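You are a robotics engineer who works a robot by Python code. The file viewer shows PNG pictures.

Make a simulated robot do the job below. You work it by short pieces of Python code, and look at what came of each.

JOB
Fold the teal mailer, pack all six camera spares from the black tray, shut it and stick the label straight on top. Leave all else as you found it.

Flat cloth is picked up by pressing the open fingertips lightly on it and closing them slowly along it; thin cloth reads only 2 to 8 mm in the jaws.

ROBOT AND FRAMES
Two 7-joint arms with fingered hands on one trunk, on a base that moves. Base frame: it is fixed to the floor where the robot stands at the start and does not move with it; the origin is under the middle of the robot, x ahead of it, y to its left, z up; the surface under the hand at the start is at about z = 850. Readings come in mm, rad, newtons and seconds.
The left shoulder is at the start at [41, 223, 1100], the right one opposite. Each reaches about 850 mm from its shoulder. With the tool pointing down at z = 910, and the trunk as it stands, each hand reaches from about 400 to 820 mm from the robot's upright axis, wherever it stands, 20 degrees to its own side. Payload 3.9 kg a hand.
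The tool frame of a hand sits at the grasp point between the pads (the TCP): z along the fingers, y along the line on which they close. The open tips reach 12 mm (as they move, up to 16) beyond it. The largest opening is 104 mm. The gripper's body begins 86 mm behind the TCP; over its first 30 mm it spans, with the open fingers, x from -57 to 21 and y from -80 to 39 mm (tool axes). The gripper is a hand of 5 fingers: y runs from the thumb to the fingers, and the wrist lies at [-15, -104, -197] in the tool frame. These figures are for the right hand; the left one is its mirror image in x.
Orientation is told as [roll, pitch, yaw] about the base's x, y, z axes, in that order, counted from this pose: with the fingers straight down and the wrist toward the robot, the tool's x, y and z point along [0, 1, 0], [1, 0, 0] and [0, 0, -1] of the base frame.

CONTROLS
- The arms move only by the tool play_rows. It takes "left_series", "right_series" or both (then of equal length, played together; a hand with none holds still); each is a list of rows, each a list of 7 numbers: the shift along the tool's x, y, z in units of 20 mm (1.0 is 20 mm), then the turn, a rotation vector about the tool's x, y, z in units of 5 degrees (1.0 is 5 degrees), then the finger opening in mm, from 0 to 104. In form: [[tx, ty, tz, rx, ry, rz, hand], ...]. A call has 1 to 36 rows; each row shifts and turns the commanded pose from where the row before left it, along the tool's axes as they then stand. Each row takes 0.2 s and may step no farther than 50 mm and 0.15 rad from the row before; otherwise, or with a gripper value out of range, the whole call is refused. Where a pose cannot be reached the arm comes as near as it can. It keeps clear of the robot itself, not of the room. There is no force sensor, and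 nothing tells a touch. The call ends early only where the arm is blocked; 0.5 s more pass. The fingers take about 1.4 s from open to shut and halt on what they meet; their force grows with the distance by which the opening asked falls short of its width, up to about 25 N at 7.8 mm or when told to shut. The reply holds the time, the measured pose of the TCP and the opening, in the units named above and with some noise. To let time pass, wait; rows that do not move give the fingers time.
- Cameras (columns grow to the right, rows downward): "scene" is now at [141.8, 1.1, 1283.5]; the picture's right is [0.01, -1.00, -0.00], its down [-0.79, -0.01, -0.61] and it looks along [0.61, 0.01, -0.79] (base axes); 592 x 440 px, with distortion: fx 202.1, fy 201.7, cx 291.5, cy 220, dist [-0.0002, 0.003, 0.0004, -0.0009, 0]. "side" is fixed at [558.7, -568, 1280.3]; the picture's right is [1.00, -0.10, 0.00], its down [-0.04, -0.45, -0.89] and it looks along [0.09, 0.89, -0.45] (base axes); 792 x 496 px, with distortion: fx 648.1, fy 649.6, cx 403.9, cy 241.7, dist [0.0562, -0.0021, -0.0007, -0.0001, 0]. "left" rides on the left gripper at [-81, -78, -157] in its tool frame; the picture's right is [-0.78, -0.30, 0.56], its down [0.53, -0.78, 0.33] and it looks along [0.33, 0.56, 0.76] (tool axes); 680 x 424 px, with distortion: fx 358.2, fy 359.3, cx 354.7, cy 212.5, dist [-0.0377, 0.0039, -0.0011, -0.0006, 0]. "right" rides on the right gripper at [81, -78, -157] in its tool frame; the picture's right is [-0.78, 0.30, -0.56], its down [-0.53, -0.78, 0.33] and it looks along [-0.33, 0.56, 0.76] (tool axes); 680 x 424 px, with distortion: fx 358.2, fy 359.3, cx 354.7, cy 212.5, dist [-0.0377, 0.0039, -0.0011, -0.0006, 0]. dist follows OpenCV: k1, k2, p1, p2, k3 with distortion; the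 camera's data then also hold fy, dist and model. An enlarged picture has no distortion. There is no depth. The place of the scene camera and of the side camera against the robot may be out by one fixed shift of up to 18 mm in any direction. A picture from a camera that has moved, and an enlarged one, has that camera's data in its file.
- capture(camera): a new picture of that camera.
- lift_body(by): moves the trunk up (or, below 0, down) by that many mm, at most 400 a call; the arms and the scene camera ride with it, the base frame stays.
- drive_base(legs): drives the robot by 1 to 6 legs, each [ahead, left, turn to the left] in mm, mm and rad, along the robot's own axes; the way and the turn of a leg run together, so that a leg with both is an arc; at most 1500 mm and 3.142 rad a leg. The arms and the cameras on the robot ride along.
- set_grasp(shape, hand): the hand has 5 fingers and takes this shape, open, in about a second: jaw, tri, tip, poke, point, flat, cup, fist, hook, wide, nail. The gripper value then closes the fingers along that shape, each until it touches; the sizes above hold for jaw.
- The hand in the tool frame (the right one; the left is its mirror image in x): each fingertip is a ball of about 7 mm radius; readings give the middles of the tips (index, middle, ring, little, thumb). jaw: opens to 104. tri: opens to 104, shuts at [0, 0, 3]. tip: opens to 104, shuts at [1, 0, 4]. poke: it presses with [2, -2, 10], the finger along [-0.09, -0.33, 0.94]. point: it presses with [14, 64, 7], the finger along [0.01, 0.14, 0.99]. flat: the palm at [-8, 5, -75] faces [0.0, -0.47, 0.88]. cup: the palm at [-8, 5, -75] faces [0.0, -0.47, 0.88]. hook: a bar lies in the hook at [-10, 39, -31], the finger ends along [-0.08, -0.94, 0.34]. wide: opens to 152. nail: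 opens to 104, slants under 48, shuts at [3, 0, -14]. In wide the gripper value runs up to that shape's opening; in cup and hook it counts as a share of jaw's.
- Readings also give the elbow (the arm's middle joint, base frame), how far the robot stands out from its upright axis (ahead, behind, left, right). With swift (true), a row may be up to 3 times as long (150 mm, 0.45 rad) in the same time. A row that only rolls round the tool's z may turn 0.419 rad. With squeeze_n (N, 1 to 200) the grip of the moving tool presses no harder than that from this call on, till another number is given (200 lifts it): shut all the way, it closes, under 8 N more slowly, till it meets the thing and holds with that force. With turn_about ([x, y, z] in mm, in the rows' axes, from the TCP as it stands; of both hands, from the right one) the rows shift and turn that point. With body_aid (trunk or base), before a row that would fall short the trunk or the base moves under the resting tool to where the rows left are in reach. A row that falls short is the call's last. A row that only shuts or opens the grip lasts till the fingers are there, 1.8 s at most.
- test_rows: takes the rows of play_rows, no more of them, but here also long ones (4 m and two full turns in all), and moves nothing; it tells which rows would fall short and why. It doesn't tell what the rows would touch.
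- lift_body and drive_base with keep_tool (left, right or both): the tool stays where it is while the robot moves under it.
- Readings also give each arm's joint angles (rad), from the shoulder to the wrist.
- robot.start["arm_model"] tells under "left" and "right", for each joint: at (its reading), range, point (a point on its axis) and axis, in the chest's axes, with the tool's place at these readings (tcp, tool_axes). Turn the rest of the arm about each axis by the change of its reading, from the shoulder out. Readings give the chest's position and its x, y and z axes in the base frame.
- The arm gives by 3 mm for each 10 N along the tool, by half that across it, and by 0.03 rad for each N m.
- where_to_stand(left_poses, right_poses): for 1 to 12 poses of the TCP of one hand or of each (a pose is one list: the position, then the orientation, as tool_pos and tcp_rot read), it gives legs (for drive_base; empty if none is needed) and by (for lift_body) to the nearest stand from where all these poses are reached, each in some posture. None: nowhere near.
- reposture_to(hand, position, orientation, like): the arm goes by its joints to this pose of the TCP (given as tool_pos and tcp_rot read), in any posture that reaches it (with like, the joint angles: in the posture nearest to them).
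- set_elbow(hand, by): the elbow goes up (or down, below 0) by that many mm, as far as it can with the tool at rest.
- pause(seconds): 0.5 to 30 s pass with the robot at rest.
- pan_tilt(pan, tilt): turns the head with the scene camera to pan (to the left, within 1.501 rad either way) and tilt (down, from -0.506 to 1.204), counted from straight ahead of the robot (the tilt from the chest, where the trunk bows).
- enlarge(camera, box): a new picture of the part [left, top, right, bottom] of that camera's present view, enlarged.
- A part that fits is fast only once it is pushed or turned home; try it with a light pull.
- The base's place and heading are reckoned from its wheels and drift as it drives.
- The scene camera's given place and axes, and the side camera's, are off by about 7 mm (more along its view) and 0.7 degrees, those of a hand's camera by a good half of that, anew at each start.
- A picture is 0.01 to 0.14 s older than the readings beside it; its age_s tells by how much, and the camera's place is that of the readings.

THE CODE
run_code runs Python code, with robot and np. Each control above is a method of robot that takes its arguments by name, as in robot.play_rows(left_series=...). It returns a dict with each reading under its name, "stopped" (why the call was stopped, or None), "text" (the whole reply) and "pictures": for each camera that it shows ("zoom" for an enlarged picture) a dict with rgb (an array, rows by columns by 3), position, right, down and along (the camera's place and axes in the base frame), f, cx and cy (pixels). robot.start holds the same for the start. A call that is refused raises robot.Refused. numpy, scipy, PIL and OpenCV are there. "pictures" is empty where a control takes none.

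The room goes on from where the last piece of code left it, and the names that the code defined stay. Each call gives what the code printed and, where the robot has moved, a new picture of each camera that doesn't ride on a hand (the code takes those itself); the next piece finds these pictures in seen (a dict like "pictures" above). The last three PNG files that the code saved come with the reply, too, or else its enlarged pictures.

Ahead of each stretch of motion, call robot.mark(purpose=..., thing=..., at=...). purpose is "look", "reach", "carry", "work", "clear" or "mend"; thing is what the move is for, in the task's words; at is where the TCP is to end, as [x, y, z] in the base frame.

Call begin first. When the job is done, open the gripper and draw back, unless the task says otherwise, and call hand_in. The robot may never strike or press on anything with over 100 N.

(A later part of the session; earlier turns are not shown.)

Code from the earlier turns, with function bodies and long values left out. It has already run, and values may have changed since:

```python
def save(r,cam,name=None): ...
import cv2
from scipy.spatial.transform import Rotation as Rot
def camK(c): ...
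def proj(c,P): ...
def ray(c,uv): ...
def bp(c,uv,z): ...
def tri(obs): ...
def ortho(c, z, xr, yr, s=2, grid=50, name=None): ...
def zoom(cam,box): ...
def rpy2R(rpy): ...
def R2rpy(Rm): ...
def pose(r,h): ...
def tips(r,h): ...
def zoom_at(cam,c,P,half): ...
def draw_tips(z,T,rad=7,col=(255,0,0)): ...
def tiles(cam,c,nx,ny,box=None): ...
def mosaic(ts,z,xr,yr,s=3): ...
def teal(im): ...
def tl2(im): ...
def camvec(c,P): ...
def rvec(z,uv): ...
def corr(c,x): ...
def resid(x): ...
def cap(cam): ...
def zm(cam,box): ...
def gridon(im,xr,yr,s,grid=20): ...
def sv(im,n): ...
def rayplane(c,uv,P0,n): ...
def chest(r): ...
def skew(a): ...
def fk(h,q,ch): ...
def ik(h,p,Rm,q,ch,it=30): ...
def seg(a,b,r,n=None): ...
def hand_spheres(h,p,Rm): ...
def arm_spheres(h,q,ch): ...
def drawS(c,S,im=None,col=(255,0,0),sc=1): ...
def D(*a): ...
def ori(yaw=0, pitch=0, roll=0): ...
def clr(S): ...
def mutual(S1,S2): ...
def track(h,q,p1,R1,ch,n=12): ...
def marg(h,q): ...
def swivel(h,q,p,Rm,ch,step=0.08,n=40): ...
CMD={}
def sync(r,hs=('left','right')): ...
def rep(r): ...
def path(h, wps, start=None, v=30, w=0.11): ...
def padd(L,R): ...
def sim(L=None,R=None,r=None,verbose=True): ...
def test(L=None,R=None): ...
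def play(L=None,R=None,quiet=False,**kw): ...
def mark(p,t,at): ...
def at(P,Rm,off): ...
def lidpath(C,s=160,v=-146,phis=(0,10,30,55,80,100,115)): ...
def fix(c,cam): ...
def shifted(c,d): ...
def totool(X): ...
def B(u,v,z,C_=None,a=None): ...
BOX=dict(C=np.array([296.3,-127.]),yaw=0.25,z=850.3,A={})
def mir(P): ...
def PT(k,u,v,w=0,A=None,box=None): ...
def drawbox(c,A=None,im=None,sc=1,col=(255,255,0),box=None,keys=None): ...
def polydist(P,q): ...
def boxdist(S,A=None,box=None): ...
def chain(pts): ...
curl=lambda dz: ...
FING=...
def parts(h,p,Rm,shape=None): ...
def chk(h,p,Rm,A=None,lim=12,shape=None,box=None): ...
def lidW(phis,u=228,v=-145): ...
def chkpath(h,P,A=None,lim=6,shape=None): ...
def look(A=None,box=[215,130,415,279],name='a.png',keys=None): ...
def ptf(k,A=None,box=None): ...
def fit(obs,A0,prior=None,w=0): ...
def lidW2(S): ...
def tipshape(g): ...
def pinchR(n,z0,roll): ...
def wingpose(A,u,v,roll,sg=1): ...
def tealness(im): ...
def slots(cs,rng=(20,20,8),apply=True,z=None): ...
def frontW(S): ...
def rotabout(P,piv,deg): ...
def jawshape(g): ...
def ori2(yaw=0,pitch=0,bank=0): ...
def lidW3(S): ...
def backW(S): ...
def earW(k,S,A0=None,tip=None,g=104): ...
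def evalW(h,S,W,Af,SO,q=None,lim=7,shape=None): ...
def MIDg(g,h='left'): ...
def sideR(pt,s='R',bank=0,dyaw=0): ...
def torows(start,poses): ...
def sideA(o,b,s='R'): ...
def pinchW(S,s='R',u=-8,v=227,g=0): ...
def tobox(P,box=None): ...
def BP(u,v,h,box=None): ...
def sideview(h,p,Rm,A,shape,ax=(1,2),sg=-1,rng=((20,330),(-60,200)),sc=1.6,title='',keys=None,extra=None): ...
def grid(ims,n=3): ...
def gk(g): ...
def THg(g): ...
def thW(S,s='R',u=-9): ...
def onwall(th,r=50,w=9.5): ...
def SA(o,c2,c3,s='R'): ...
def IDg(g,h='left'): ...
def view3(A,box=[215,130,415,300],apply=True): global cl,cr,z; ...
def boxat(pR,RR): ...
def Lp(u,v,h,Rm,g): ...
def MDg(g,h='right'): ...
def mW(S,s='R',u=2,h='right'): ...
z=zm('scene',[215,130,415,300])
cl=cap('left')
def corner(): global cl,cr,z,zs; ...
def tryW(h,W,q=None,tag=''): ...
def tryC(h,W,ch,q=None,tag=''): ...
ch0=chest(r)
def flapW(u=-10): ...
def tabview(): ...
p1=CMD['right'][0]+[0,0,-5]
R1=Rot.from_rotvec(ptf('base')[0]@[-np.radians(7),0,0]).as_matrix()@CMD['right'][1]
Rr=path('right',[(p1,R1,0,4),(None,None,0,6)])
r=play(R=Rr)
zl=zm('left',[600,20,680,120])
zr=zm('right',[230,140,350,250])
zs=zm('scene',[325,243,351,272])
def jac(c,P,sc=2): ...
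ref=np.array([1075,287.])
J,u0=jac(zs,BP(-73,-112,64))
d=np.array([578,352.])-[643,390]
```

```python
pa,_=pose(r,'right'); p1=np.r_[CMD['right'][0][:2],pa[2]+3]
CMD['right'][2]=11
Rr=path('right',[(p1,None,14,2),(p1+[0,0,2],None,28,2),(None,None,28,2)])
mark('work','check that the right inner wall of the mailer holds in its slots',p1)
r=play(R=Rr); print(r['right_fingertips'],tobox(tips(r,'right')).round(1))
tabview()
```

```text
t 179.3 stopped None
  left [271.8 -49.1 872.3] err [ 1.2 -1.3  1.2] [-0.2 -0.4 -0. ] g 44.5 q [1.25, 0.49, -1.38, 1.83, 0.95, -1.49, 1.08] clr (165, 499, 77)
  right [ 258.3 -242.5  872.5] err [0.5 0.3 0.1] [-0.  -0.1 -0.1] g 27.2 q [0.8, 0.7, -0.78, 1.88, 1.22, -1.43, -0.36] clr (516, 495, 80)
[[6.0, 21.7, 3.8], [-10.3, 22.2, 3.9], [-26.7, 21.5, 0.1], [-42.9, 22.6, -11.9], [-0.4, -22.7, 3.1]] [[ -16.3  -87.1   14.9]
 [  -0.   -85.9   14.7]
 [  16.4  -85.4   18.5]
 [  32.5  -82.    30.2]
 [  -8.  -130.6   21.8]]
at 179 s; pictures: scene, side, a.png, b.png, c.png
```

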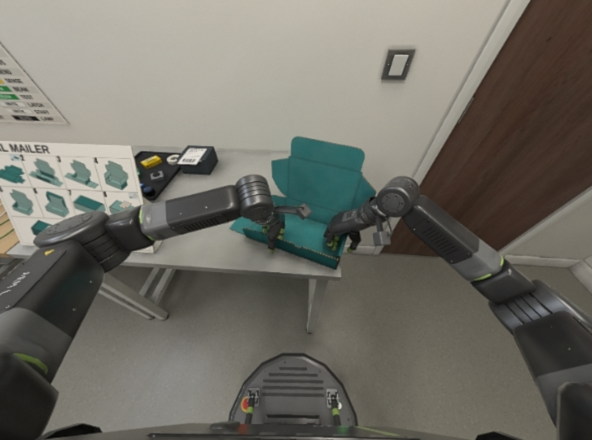

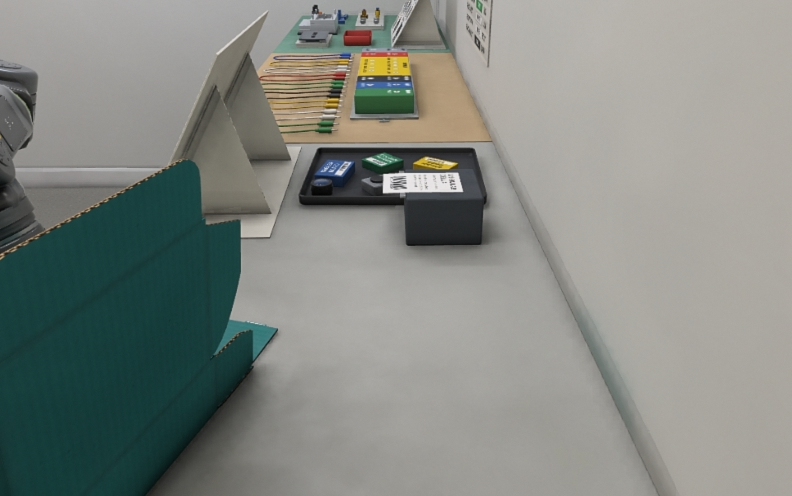

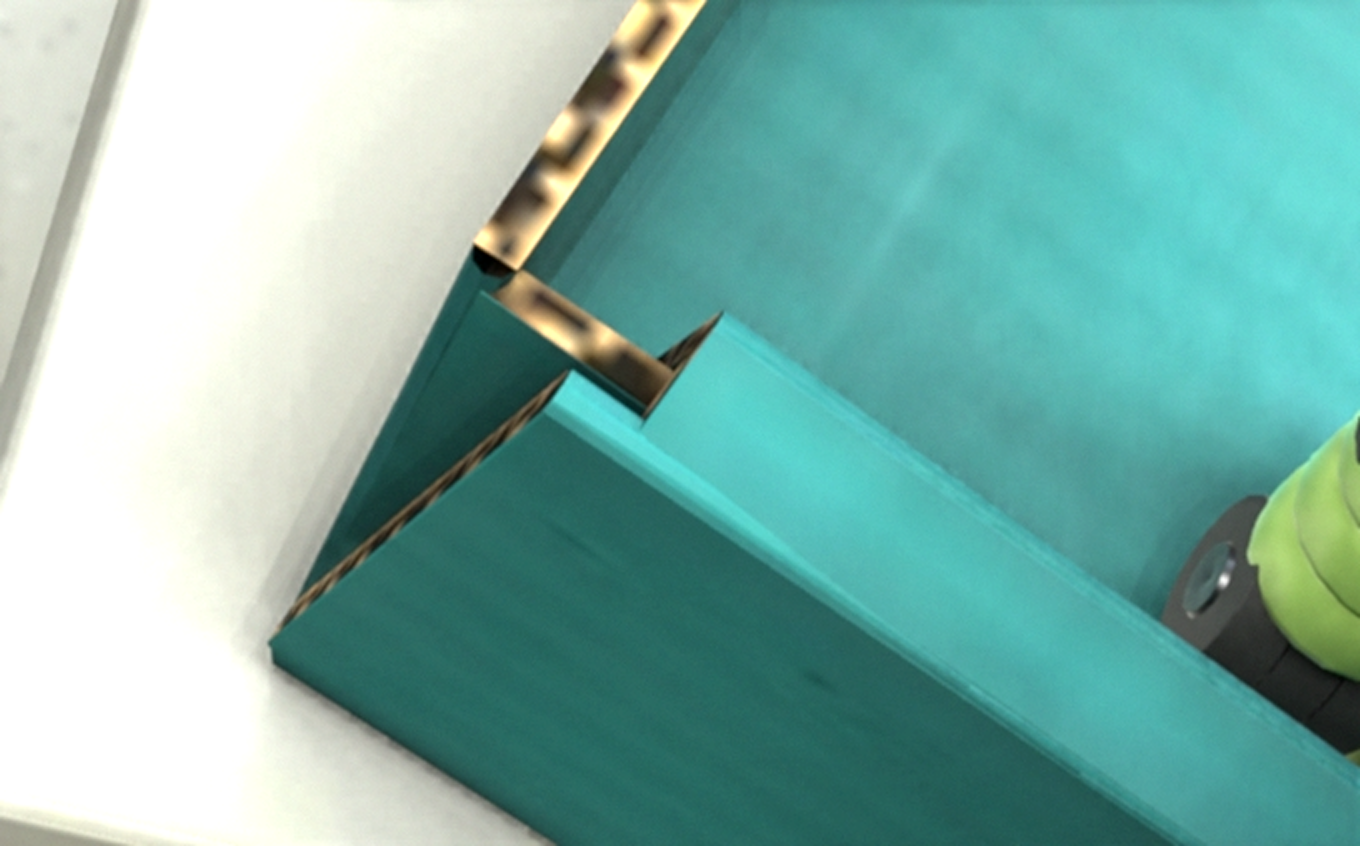

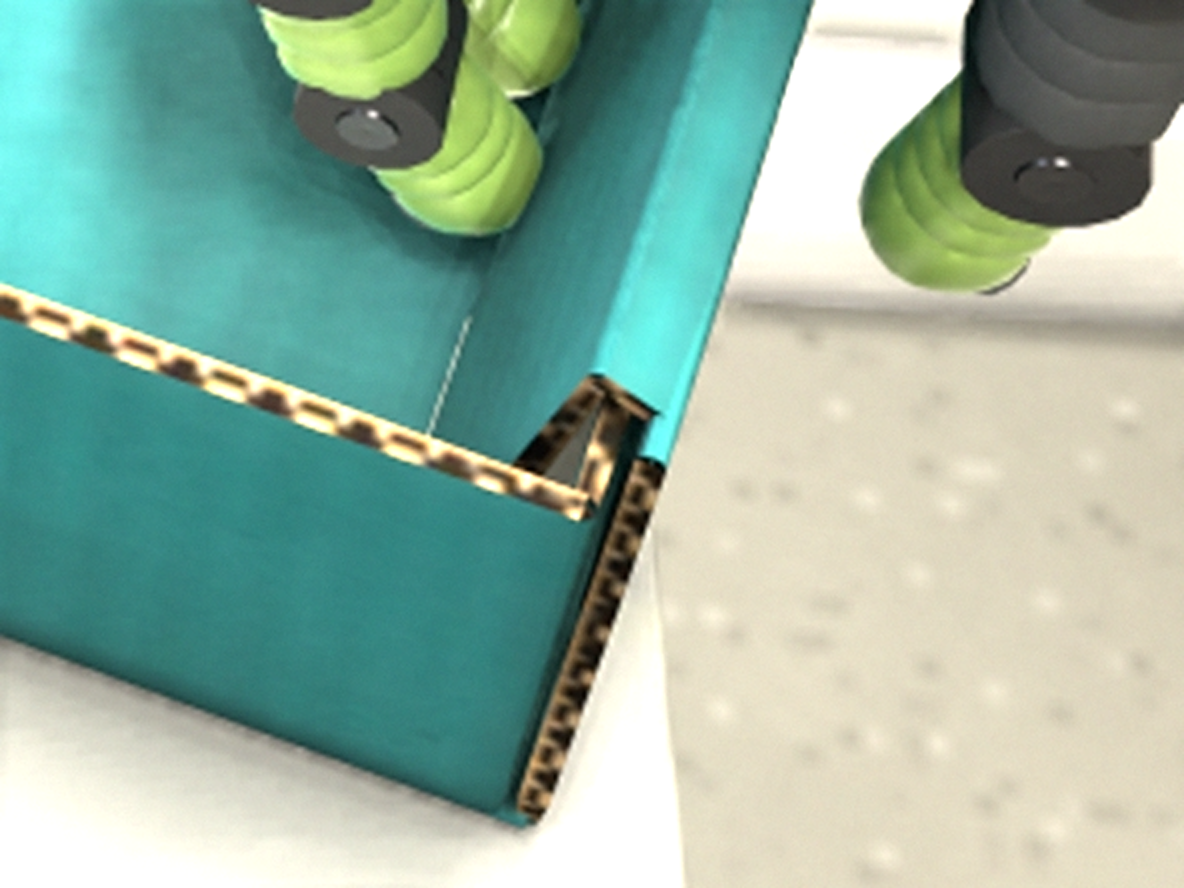

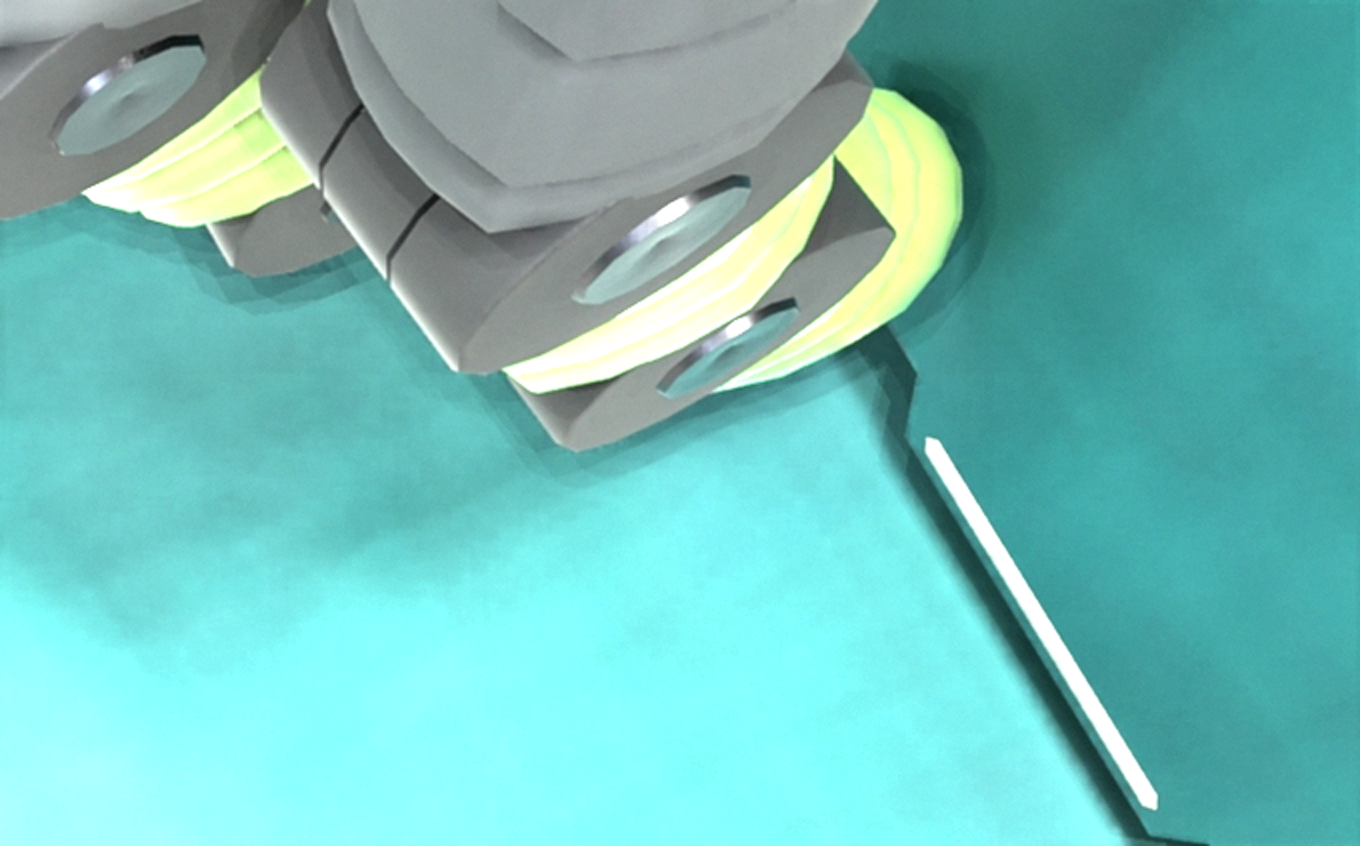

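```python
zl=zm('left',[90,40,330,230]); zs=zm('scene',[265,175,325,225]); zd=zm('side',[170,290,330,420])
A9={'back':85,'lid':-2,'front':83}
sv(drawbox(zl,A9,sc=2,keys=['back','eBL','oL','base','lid','wL']),'a.png'); sv(drawbox(zd,A9,sc=2,keys=['back','eBL','oL','iL','base','lid','wL']),'b.png')
print(FING['j152']['thumb'][-1],FING['j152']['index'][[0,10,16,-1]],FING['j0']['thumb'][[0,9,15,-1]])
```

```text
[  0.    -83.415   2.123   8.   ] [[  6.     22.    -80.     10.   ]
 [  6.     58.503 -45.315   9.091]
 [  6.     72.431 -21.108   8.2  ]
 [  6.     82.269   2.538   7.   ]] [[  0.    -48.    -95.     18.   ]
 [  0.    -39.    -50.9    12.6  ]
 [  0.    -27.333 -27.333  10.333]
 [  0.     -8.      3.      8.   ]]
at 179 s; pictures: a.png, b.png
```

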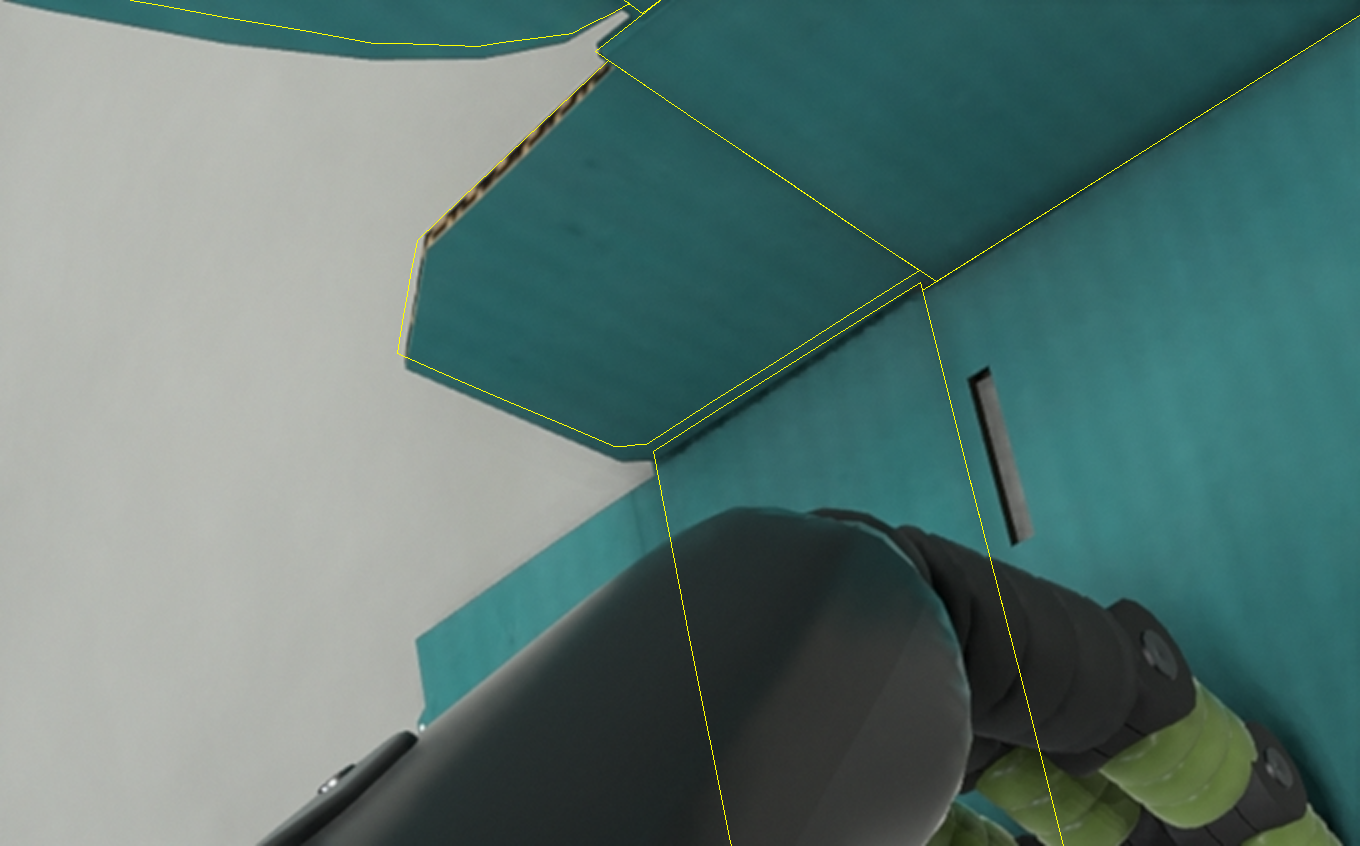

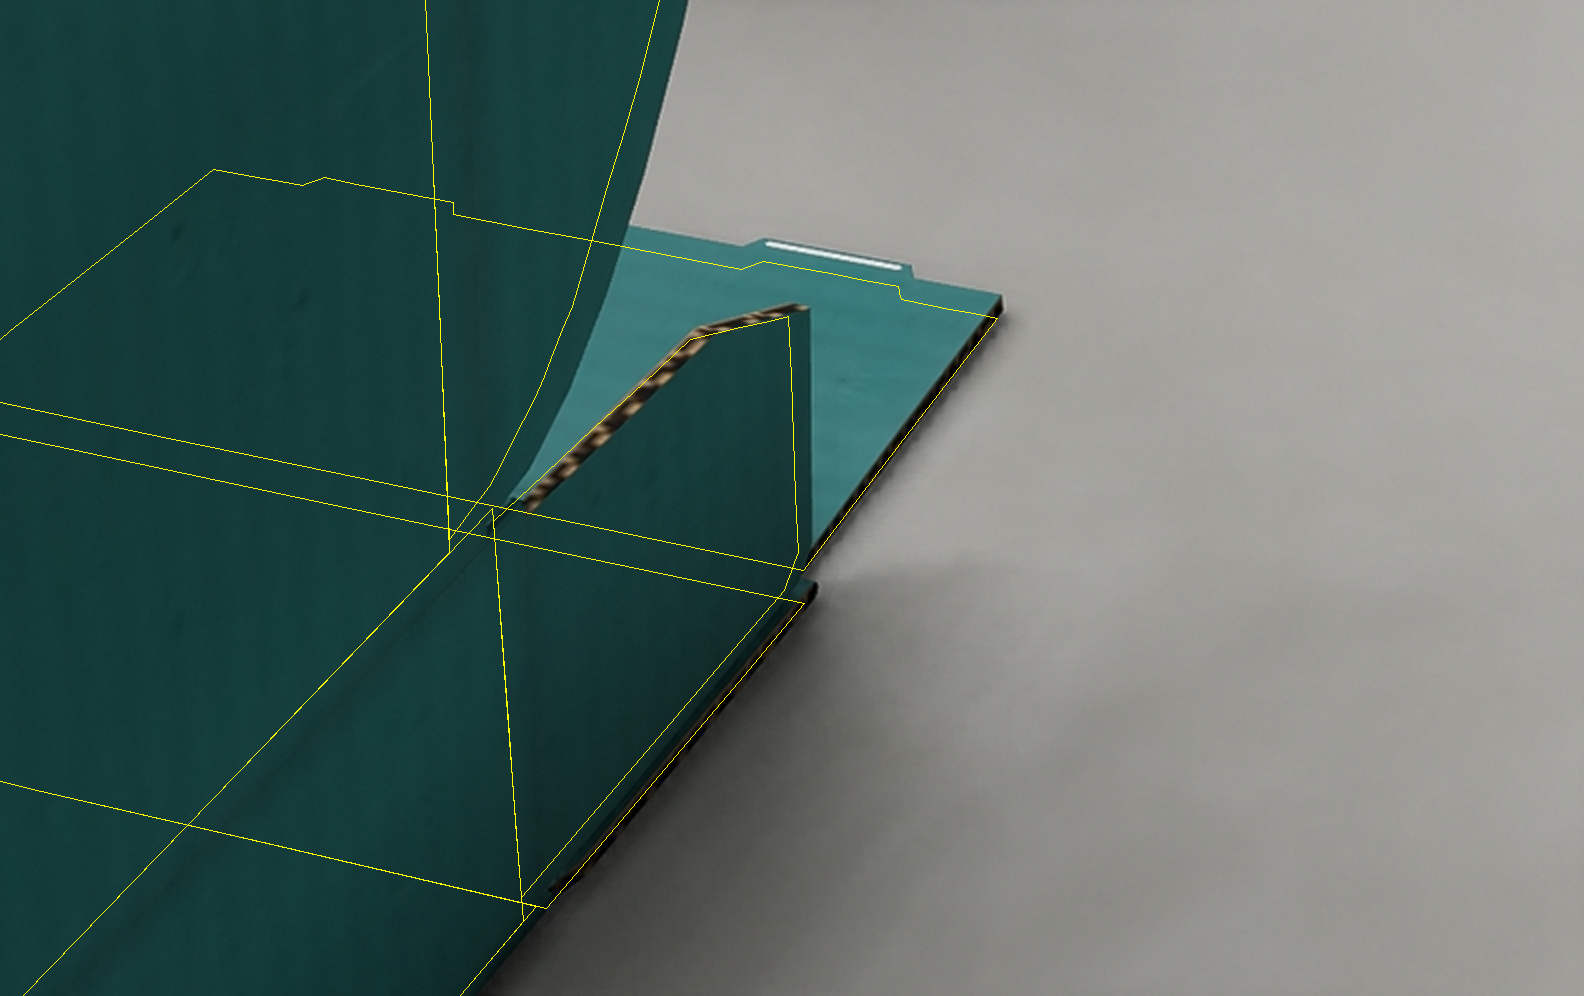

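```python
for gg in range(0,153):
    F=FING['j%d'%gg]; dz=-15*max(0,gg-60)/92
    FING['w%d'%gg]={k:np.c_[v[:,:2],v[:,2]+dz*(v[:,2]-v[0,2])/(v[-1,2]-v[0,2]),v[:,3]] for k,v in F.items()}
def wk(g): return 'w%d'%int(round(g))
A9={'back':83.5,'lid':-2,'front':83,**SA(90,70,110),'eBR':90,'eFR':90}
def wideW(S): return [(at(BP(u,v,h),ori2(BOX['yaw']+yw,0,bk),[0,1,-13]),ori2(BOX['yaw']+yw,0,bk),g,*n) for u,v,h,yw,bk,g,*n in S]
S=[(9,205,72,-10,-58,152),(9,184,60,-10,-60,152),(-9,180,55,-7,-60,152),(-8,160,52,0,-60,152),(0,135,51,0,-60,152),(0,101,50,0,-60,152)]
W=wideW(S)
SOR=np.vstack([arm_spheres('right',np.array(r['right_joint angles']),chest(r))]+list(parts('right',*pose(r,'right'),'j10').values()))
for s,w in zip(S,W): print(s,[tobox(w[0]+w[1]@(FING['w152'][k][-1,:3]*[-1,1,1]))[0].round().tolist() for k in ('thumb','index','ring')])
evalW('left',S,W,lambda s:A9,SOR,shape=wk)
sv(grid([sideview('left',p,Rm,A9,wk(g),sg=-1,rng=((-330,0),(-20,260)),sc=1.3,title=str(s)) for s,(p,Rm,g) in zip(S,W)]),'a.png')
```

```text
(9, 205, 72, -10, -58, 152) [[-74.0, 220.0, 72.0], [88.0, 187.0, 77.0], [94.0, 207.0, 49.0]]
(9, 184, 60, -10, -60, 152) [[-74.0, 199.0, 60.0], [88.0, 166.0, 65.0], [94.0, 185.0, 36.0]]
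(-9, 180, 55, -7, -60, 152) [[-93.0, 190.0, 55.0], [71.0, 167.0, 60.0], [75.0, 186.0, 31.0]]
(-8, 160, 52, 0, -60, 152) [[-92.0, 160.0, 52.0], [73.0, 157.0, 57.0], [75.0, 176.0, 28.0]]
(0, 135, 51, 0, -60, 152) [[-84.0, 135.0, 51.0], [81.0, 132.0, 56.0], [83.0, 151.0, 27.0]]
(0, 101, 50, 0, -60, 152) [[-84.0, 101.0, 50.0], [81.0, 98.0, 55.0], [83.0, 117.0, 26.0]]
9 [ 1.04  0.55 -0.88  0.91  2.09 -1.23 -0.23] 0 [] 251 16
9 [ 1.    0.53 -0.88  0.94  2.1  -1.2  -0.22] 0 ['index[21/21]-eBL 5', 'mid[24/24]-eBL 3'] 230 30
-9 [ 0.92  0.61 -0.87  1.12  2.1  -1.09 -0.15] 0 ['index[21/21]-eBL 2', 'mid[23/24]-eBL -3', 'ring[22/22]-eBL -1'] 226 29
-8 [ 0.85  0.67 -0.89  1.31  2.03 -0.88  0.01] 0 ['index[21/21]-eBL -2', 'mid[24/24]-eBL -4', 'ring[22/22]-eBL -7', 'thumb[19/21]-eFL -1'] 216 50
0 [ 0.86  0.64 -0.92  1.34  1.99 -0.83  0.06] 0 ['index[20/21]-eBL -7', 'mid[17/24]-eBL -9', 'ring[17/22]-eBL -9', 'little[19/19]-eBL -7', 'thumb[19/21]-eFL -10'] 195 70
0 [ 0.85  0.62 -0.97  1.41  1.92 -0.75  0.14] 0 ['index[20/21]-back -7', 'index[20/21]-lid -1', 'index[19/21]-eBL -3', 'index[19/21]-wL -0', 'mid[23/24]-back -5', 'mid[17/24]-eBL -9', 'ring[22/22]-back 1', 'ring[17/22]-eBL -9', 'little[19/19]-eBL -7', 'thumb[19/21]-front -10', 'thumb[19/21]-eFL -8'] 163 92
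at 179 s; pictures: a.png
```

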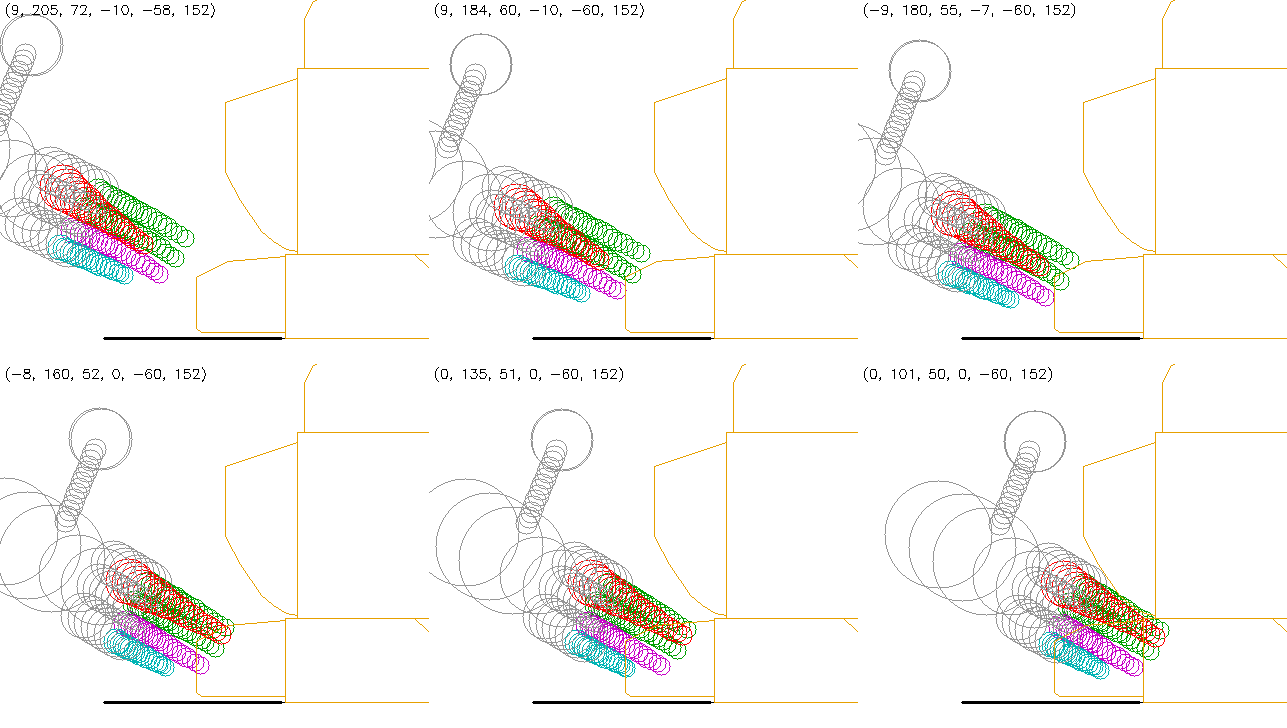

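```python
B0={'C':BOX['C'].copy(),'yaw':BOX['yaw']}
S=[(9,200,60,-10,-58,152),(9,182,48,-10,-60,152),(-8,160,46,0,-60,152),(0,101,46,0,-60,152),(0,140,46,0,-60,60),(0,80,46,0,-60,60)]
for yw,C in ((0,(310,-115)),(10,(300,-112)),(16,(280,-112)),(22,(282,-108))):
    BOX['C']=np.array(C,float); BOX['yaw']=yw; print('yaw',yw)
    tryC('right',[(BP(-8,-110,21),sideR(0)),(at(BP(0,-30,5),sideR(15),MDg(84)),sideR(15))],ch0,tag='  R')
    q=tryC('left',[(BP(-60,110,110),ori2(yw,10,-10))]+wideW(S),ch0,tag='  L wide')
    q=tryC('left',flapW(-20),ch0,q,tag='  L flap')
BOX.update(B0)
```

```text
yaw 0
  R 0/0.56(5)/c505/t81 0/0.44(5)/c452/t76
  L wide 0/0.38(3)/c167/t158 0/0.80(4)/c22/t43 0/0.79(4)/c22/t28 0/0.65(3)/c31/t26 0/0.65(3)/c79/t26 0/0.67(3)/c84/t26 0/0.64(3)/c90/t26
  L flap 0/0.44(5)/c-45/t-14 0/0.07(5)/c-41/t-126 0/0.31(5)/c-38/t-67 0/0.50(5)/c-41/t-23 0/0.60(2)/c-28/t-3 0/0.56(2)/c17/t27 0/0.27(2)/c40/t120 0/0.04(2)/c100/t106 0/0.03(2)/c139/t82
yaw 10
  R 0/0.47(5)/c496/t81 0/0.41(5)/c444/t76
  L wide 0/0.27(3)/c167/t158 0/0.56(3)/c86/t43 0/0.59(3)/c81/t28 0/0.42(3)/c87/t26 0/0.45(3)/c141/t26 0/0.44(3)/c142/t26 0/0.46(3)/c146/t26
  L flap 0/0.80(5)/c21/t-15 0/0.52(5)/c-13/t-124 0/0.67(5)/c-19/t-66 0/0.84(5)/c-13/t-23 0/0.92(3)/c5/t-4 0/0.84(3)/c39/t26 0/0.60(2)/c68/t120 0/0.19(2)/c124/t106 0/0.07(2)/c158/t82
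yaw 16
  R 0/0.42(5)/c490/t81 0/0.38(5)/c440/t76
  L wide 0/0.18(5)/c167/t158 0/0.37(3)/c140/t43 0/0.40(3)/c140/t28 0/0.26(3)/c147/t26 0/0.31(3)/c193/t26 0/0.29(3)/c194/t26 0/0.34(3)/c196/t26
  L flap 0/0.87(3)/c77/t200 0/0.67(5)/c59/t-30 0/0.82(5)/c53/t24 0/0.79(3)/c54/t57 0/0.71(3)/c67/t34 0/0.63(3)/c89/t45 0/0.47(3)/c107/t120 0/0.12(6)/c150/t106 0/0.03(6)/c177/t82
yaw 22
  R 0/0.37(5)/c480/t81 0/0.36(5)/c432/t76
  L wide 0/0.08(5)/c167/t166 0/0.25(3)/c152/t43 0/0.29(3)/c153/t28 0/0.18(3)/c168/t49 0/0.26(3)/c202/t26 0/0.22(3)/c208/t26 0/0.29(3)/c214/t26
  L flap 0/0.71(3)/c113/t200 0/0.62(5)/c104/t200 0/0.74(5)/c102/t200 0/0.66(3)/c99/t200 0/0.60(3)/c100/t82 0/0.53(3)/c111/t93 0/0.32(6)/c125/t120 0/0.07(6)/c169/t106 0/0.03(6)/c177/t82
at 179 s; pictures: none, as the robot has not moved
```

```python
NB={'C':np.array([282.,-113.]),'yaw':22.,'z':850.8,'A':{**BOX['A']}}
def withbox(b,f):
    old={'C':BOX['C'],'yaw':BOX['yaw']}; BOX.update(C=b['C'],yaw=b['yaw'])
    try: return f()
    finally: BOX.update(old)
pin=lambda:(BP(-9,-108.5,21),sideR(3))
p0,R0_=pin(); p1,R1=withbox(NB,pin)
Rr=path('right',[(p0,R0_,0,2),(None,None,0,6)])
mid={'C':(BOX['C']+NB['C'])/2+[6,8],'yaw':0.}
Rr+=path('right',[(*withbox(mid,pin),0,5),(p1,R1,0,5)],start=Rr[-1])
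pre=withbox(NB,lambda:wideW([(9,214,66,-10,-58,104)]))[0]
pl=CMD['left'][0]
Lr=path('left',[(pl+[-2,2,45],None,60,2),(pl+[-15,25,100],ori2(-8,12,-10),80,3),(pl+[-50,95,105],ori2(0,5,-32),100,4),(pre[0]+[8,8,30],ori2(9,0,-52),104,5),(pre[0],pre[1],104,3)])
print(len(Rr),len(Lr)); sim(L=Lr,R=Rr); test(L=Lr,R=Rr)
def boxfromR(p,Rm):
    yw=np.degrees(np.arctan2(Rm[1,1],Rm[0,1]))-90; c,s=np.cos(np.radians(yw)),np.sin(np.radians(yw))
    return {'C':p[:2]-np.array([[c,-s],[s,c]])@[-9,-108.5],'yaw':yw,'z':850.8,'A':BOX['A']}
for i,(p,Rm,gg) in enumerate(Lr):
    b=boxfromR(*Rr[min(i,len(Rr)-1)][:2]); print(i,round(b['yaw']),tobox(p,b).round(),chk('left',p,Rm,A9,12,gk(gg),b))
```

```text
18 17
sim rows 18 card,wall,table,jointmargin,err {'left': [143.0, 499.0, 49.0, 0.18, 0.1], 'right': [480.0, 384.0, 80.0, 0.37, 0.0]} mutual 119
every row is in reach
left fingertips at the last pose, as now bent (base frame): [[240.0, 76.0, 911.0], [240.0, 85.0, 897.0], [237.0, 98.0, 885.0], [235.0, 116.0, 878.0], [183.0, 68.0, 907.0]]
right fingertips at the last pose, as now bent (base frame): [[301.0, -200.0, 866.0], [316.0, -193.0, 867.0], [331.0, -188.0, 871.0], [344.0, -180.0, 882.0], [322.0, -238.0, 870.0]]
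0 -22 [[-71.  78.  41.]] ['thumb[17/20]-front 11']
1 -23 [[-77.  77.  65.]] []
2 -23 [[-81.  80.  88.]] []
3 -23 [[-88.  86. 109.]] []
4 -23 [[-97.  94. 120.]] []
5 -23 [[-111.  104.  122.]] []
6 -23 [[-130.  118.  124.]] []
7 -23 [[-147.  132.  125.]] []
8 -20 [[-147.  149.  125.]] []
9 -15 [[-136.  165.  123.]] []
10 -10 [[-120.  181.  117.]] []
11 -5 [[-101.  195.  108.]] []
12 0 [[-82. 205.  98.]] []
13 5 [[-60. 210.  89.]] []
14 10 [[-38. 210.  78.]] []
15 15 [[-20. 208.  66.]] []
16 20 [[ -5. 204.  59.]] []
at 179 s; pictures: scene, side
```

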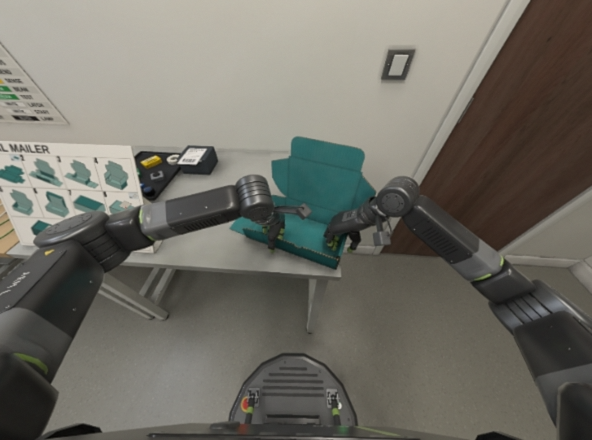

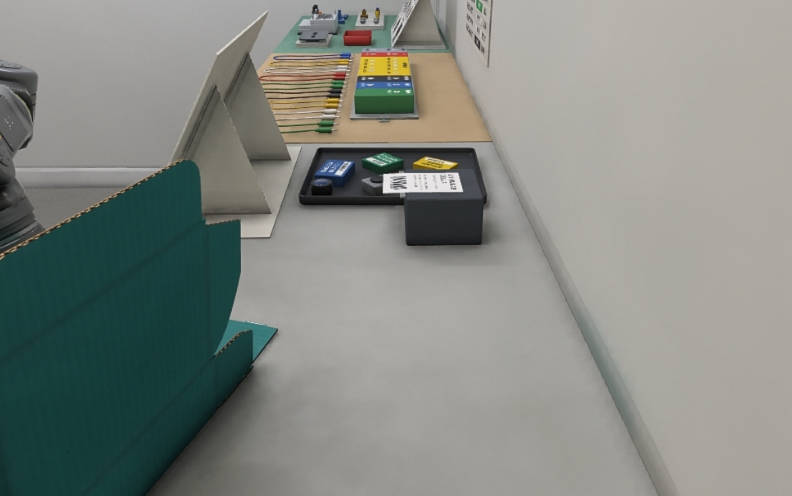

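```python
mark('carry','mailer: slide it round so its left end is free',p1)
r=play(L=Lr,R=Rr,squeeze_n=200)
BOX.update(C=NB['C'].copy(),yaw=NB['yaw'])
view3(A9,box=[195,130,395,300])
```

```text
t 184.2 stopped None
  left [212.1  76.3 908.6] err [ 0.6 -1.5 -1.3] [ 0.  -0.1  0.2] g 96.5 q [0.22, 1.35, -0.77, 2.29, 0.05, -0.3, 2.26] clr (151, 612, 50)
  right [ 313.8 -215.7  871.1] err [-0.5  1.3 -0.7] [ 0.1 -0.3 -0.1] g 11.3 q [1.02, 0.45, -0.85, 1.33, 1.52, -1.64, -1.26] clr (481, 387, 82)
base pose [ 303.1 -107.3   13.4] score 7.8
R tips [[-22.0, -95.0, 17.0], [-5.0, -96.0, 17.0], [11.0, -97.0, 21.0], [24.0, -90.0, 32.0], [-15.0, -115.0, 19.0]]
L tips [[13.0, 193.0, 61.0], [13.0, 201.0, 47.0], [14.0, 213.0, 34.0], [10.0, 236.0, 31.0], [-105.0, 199.0, 57.0]]
at 185 s; pictures: scene, side, a.png, b.png, c.png
```

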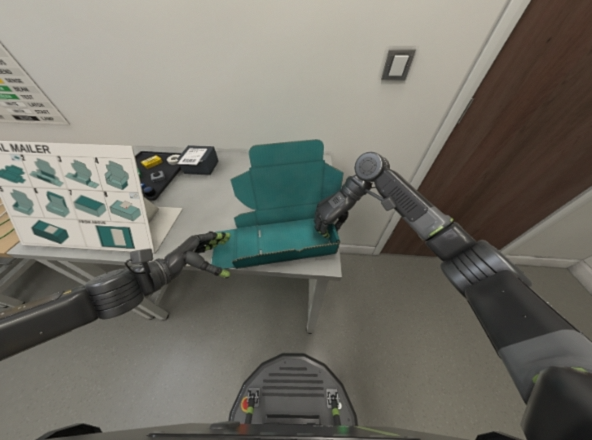

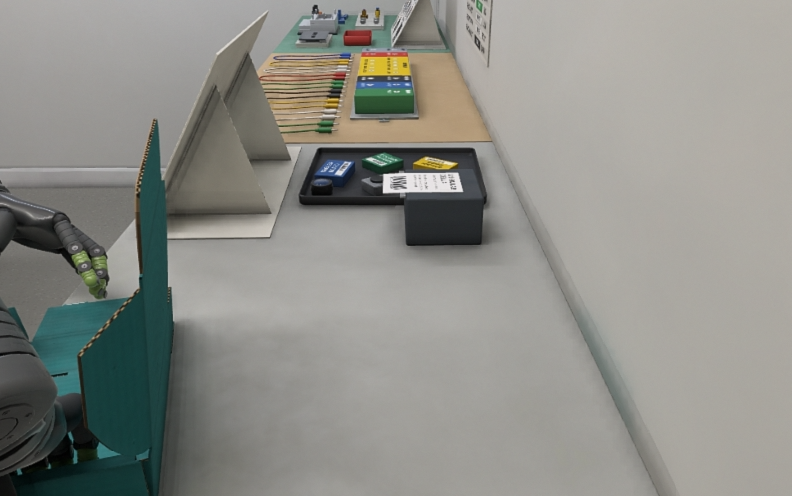

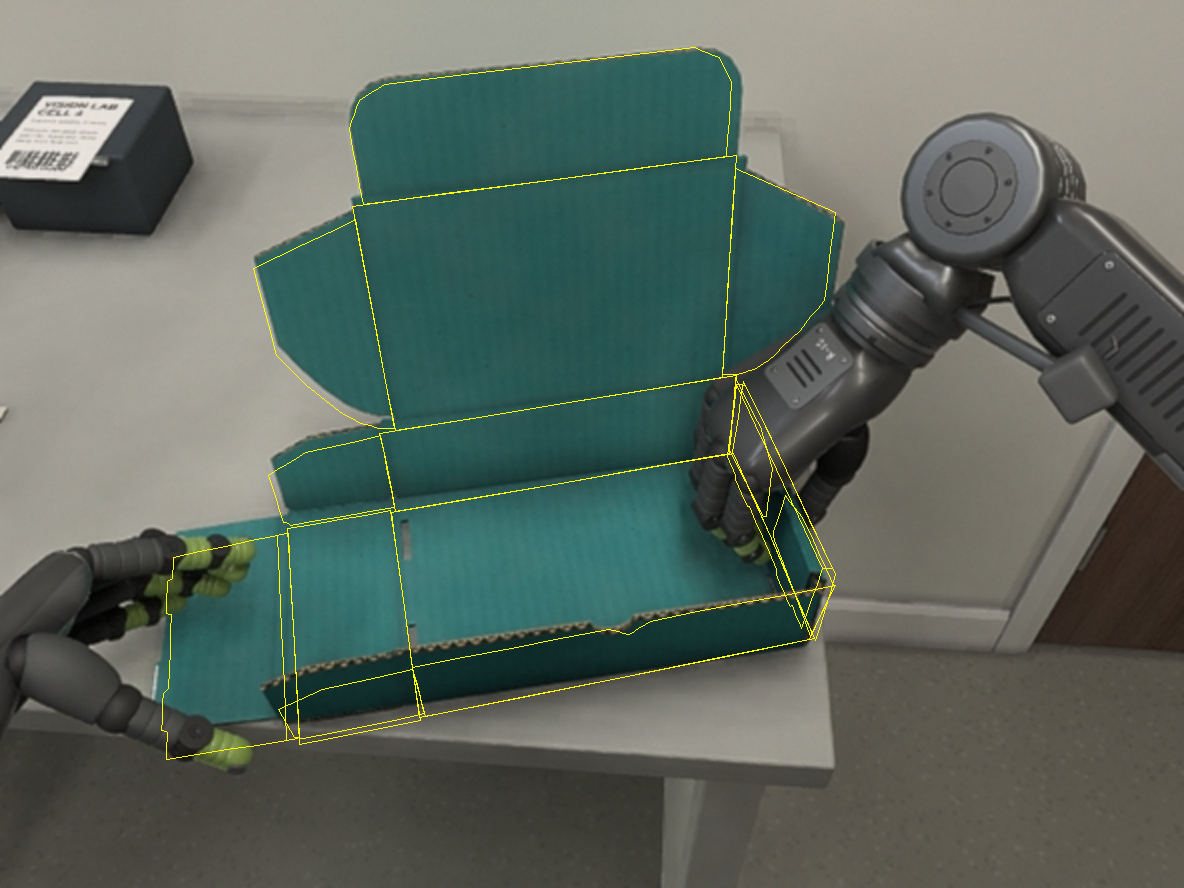

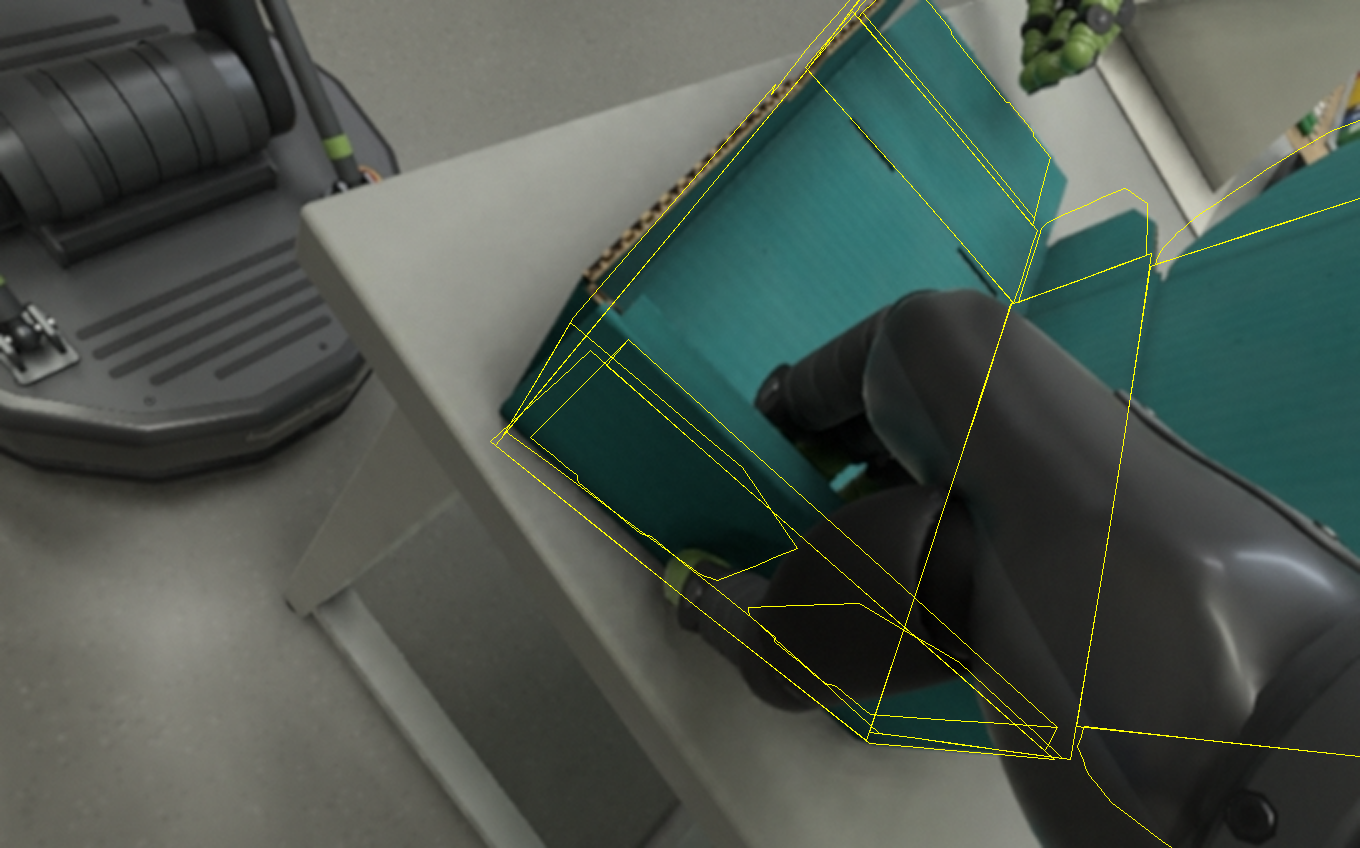

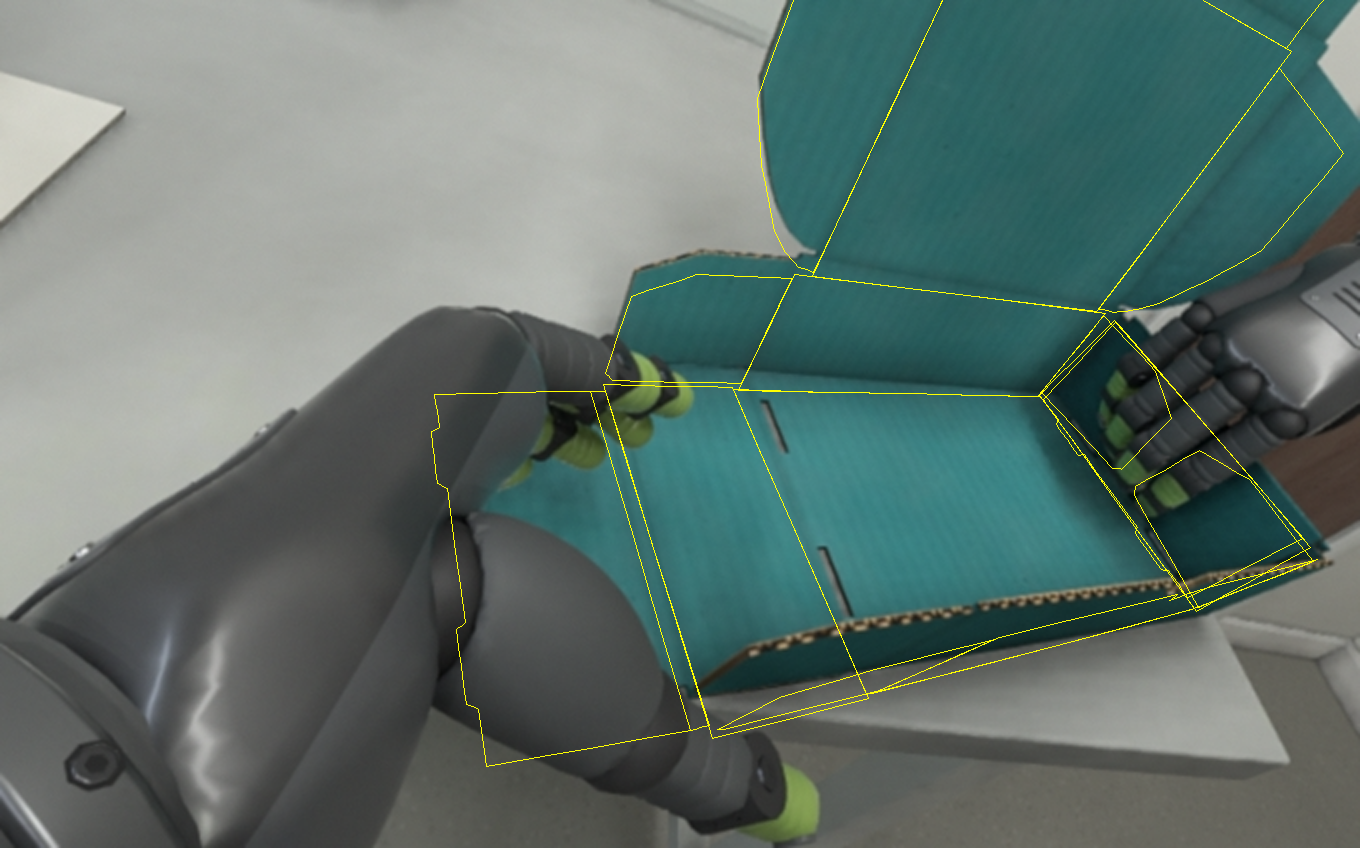

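```python
BOX.update(C=np.array([308.,-107.]),yaw=9.)
slots([z,cl],rng=(14,14,6)); 
print(r['right_fingertips']); print('R tips',tobox(tips(r,'right')).round(1).tolist()); print('L tips',tobox(tips(r,'left')).round().tolist())
sv(drawbox(z,A9,sc=2),'a.png'); sv(drawbox(cl,A9,sc=2),'c.png')
zl=zm('left',[500,140,680,320]); sv(cv2.resize(np.clip(zl['rgb']*1.8,0,255).astype(np.uint8),None,fx=2,fy=2,interpolation=cv2.INTER_CUBIC),'b.png')
```

```text
base pose [ 307.7 -109.3    9.8] score 12.8
[[5.5, 13.7, 2.9], [-11.3, 10.6, 2.4], [-27.2, 7.1, -1.4], [-41.3, 11.8, -12.3], [1.4, -6.8, 1.5]]
R tips [[-20.2, -93.8, 16.7], [-3.1, -93.3, 17.4], [13.1, -93.2, 21.5], [25.7, -85.1, 32.2], [-11.9, -112.9, 19.2]]
L tips [[-3.0, 196.0, 61.0], [-4.0, 204.0, 47.0], [-4.0, 216.0, 34.0], [-9.0, 239.0, 31.0], [-121.0, 195.0, 57.0]]
at 187 s; pictures: a.png, c.png, b.png
```

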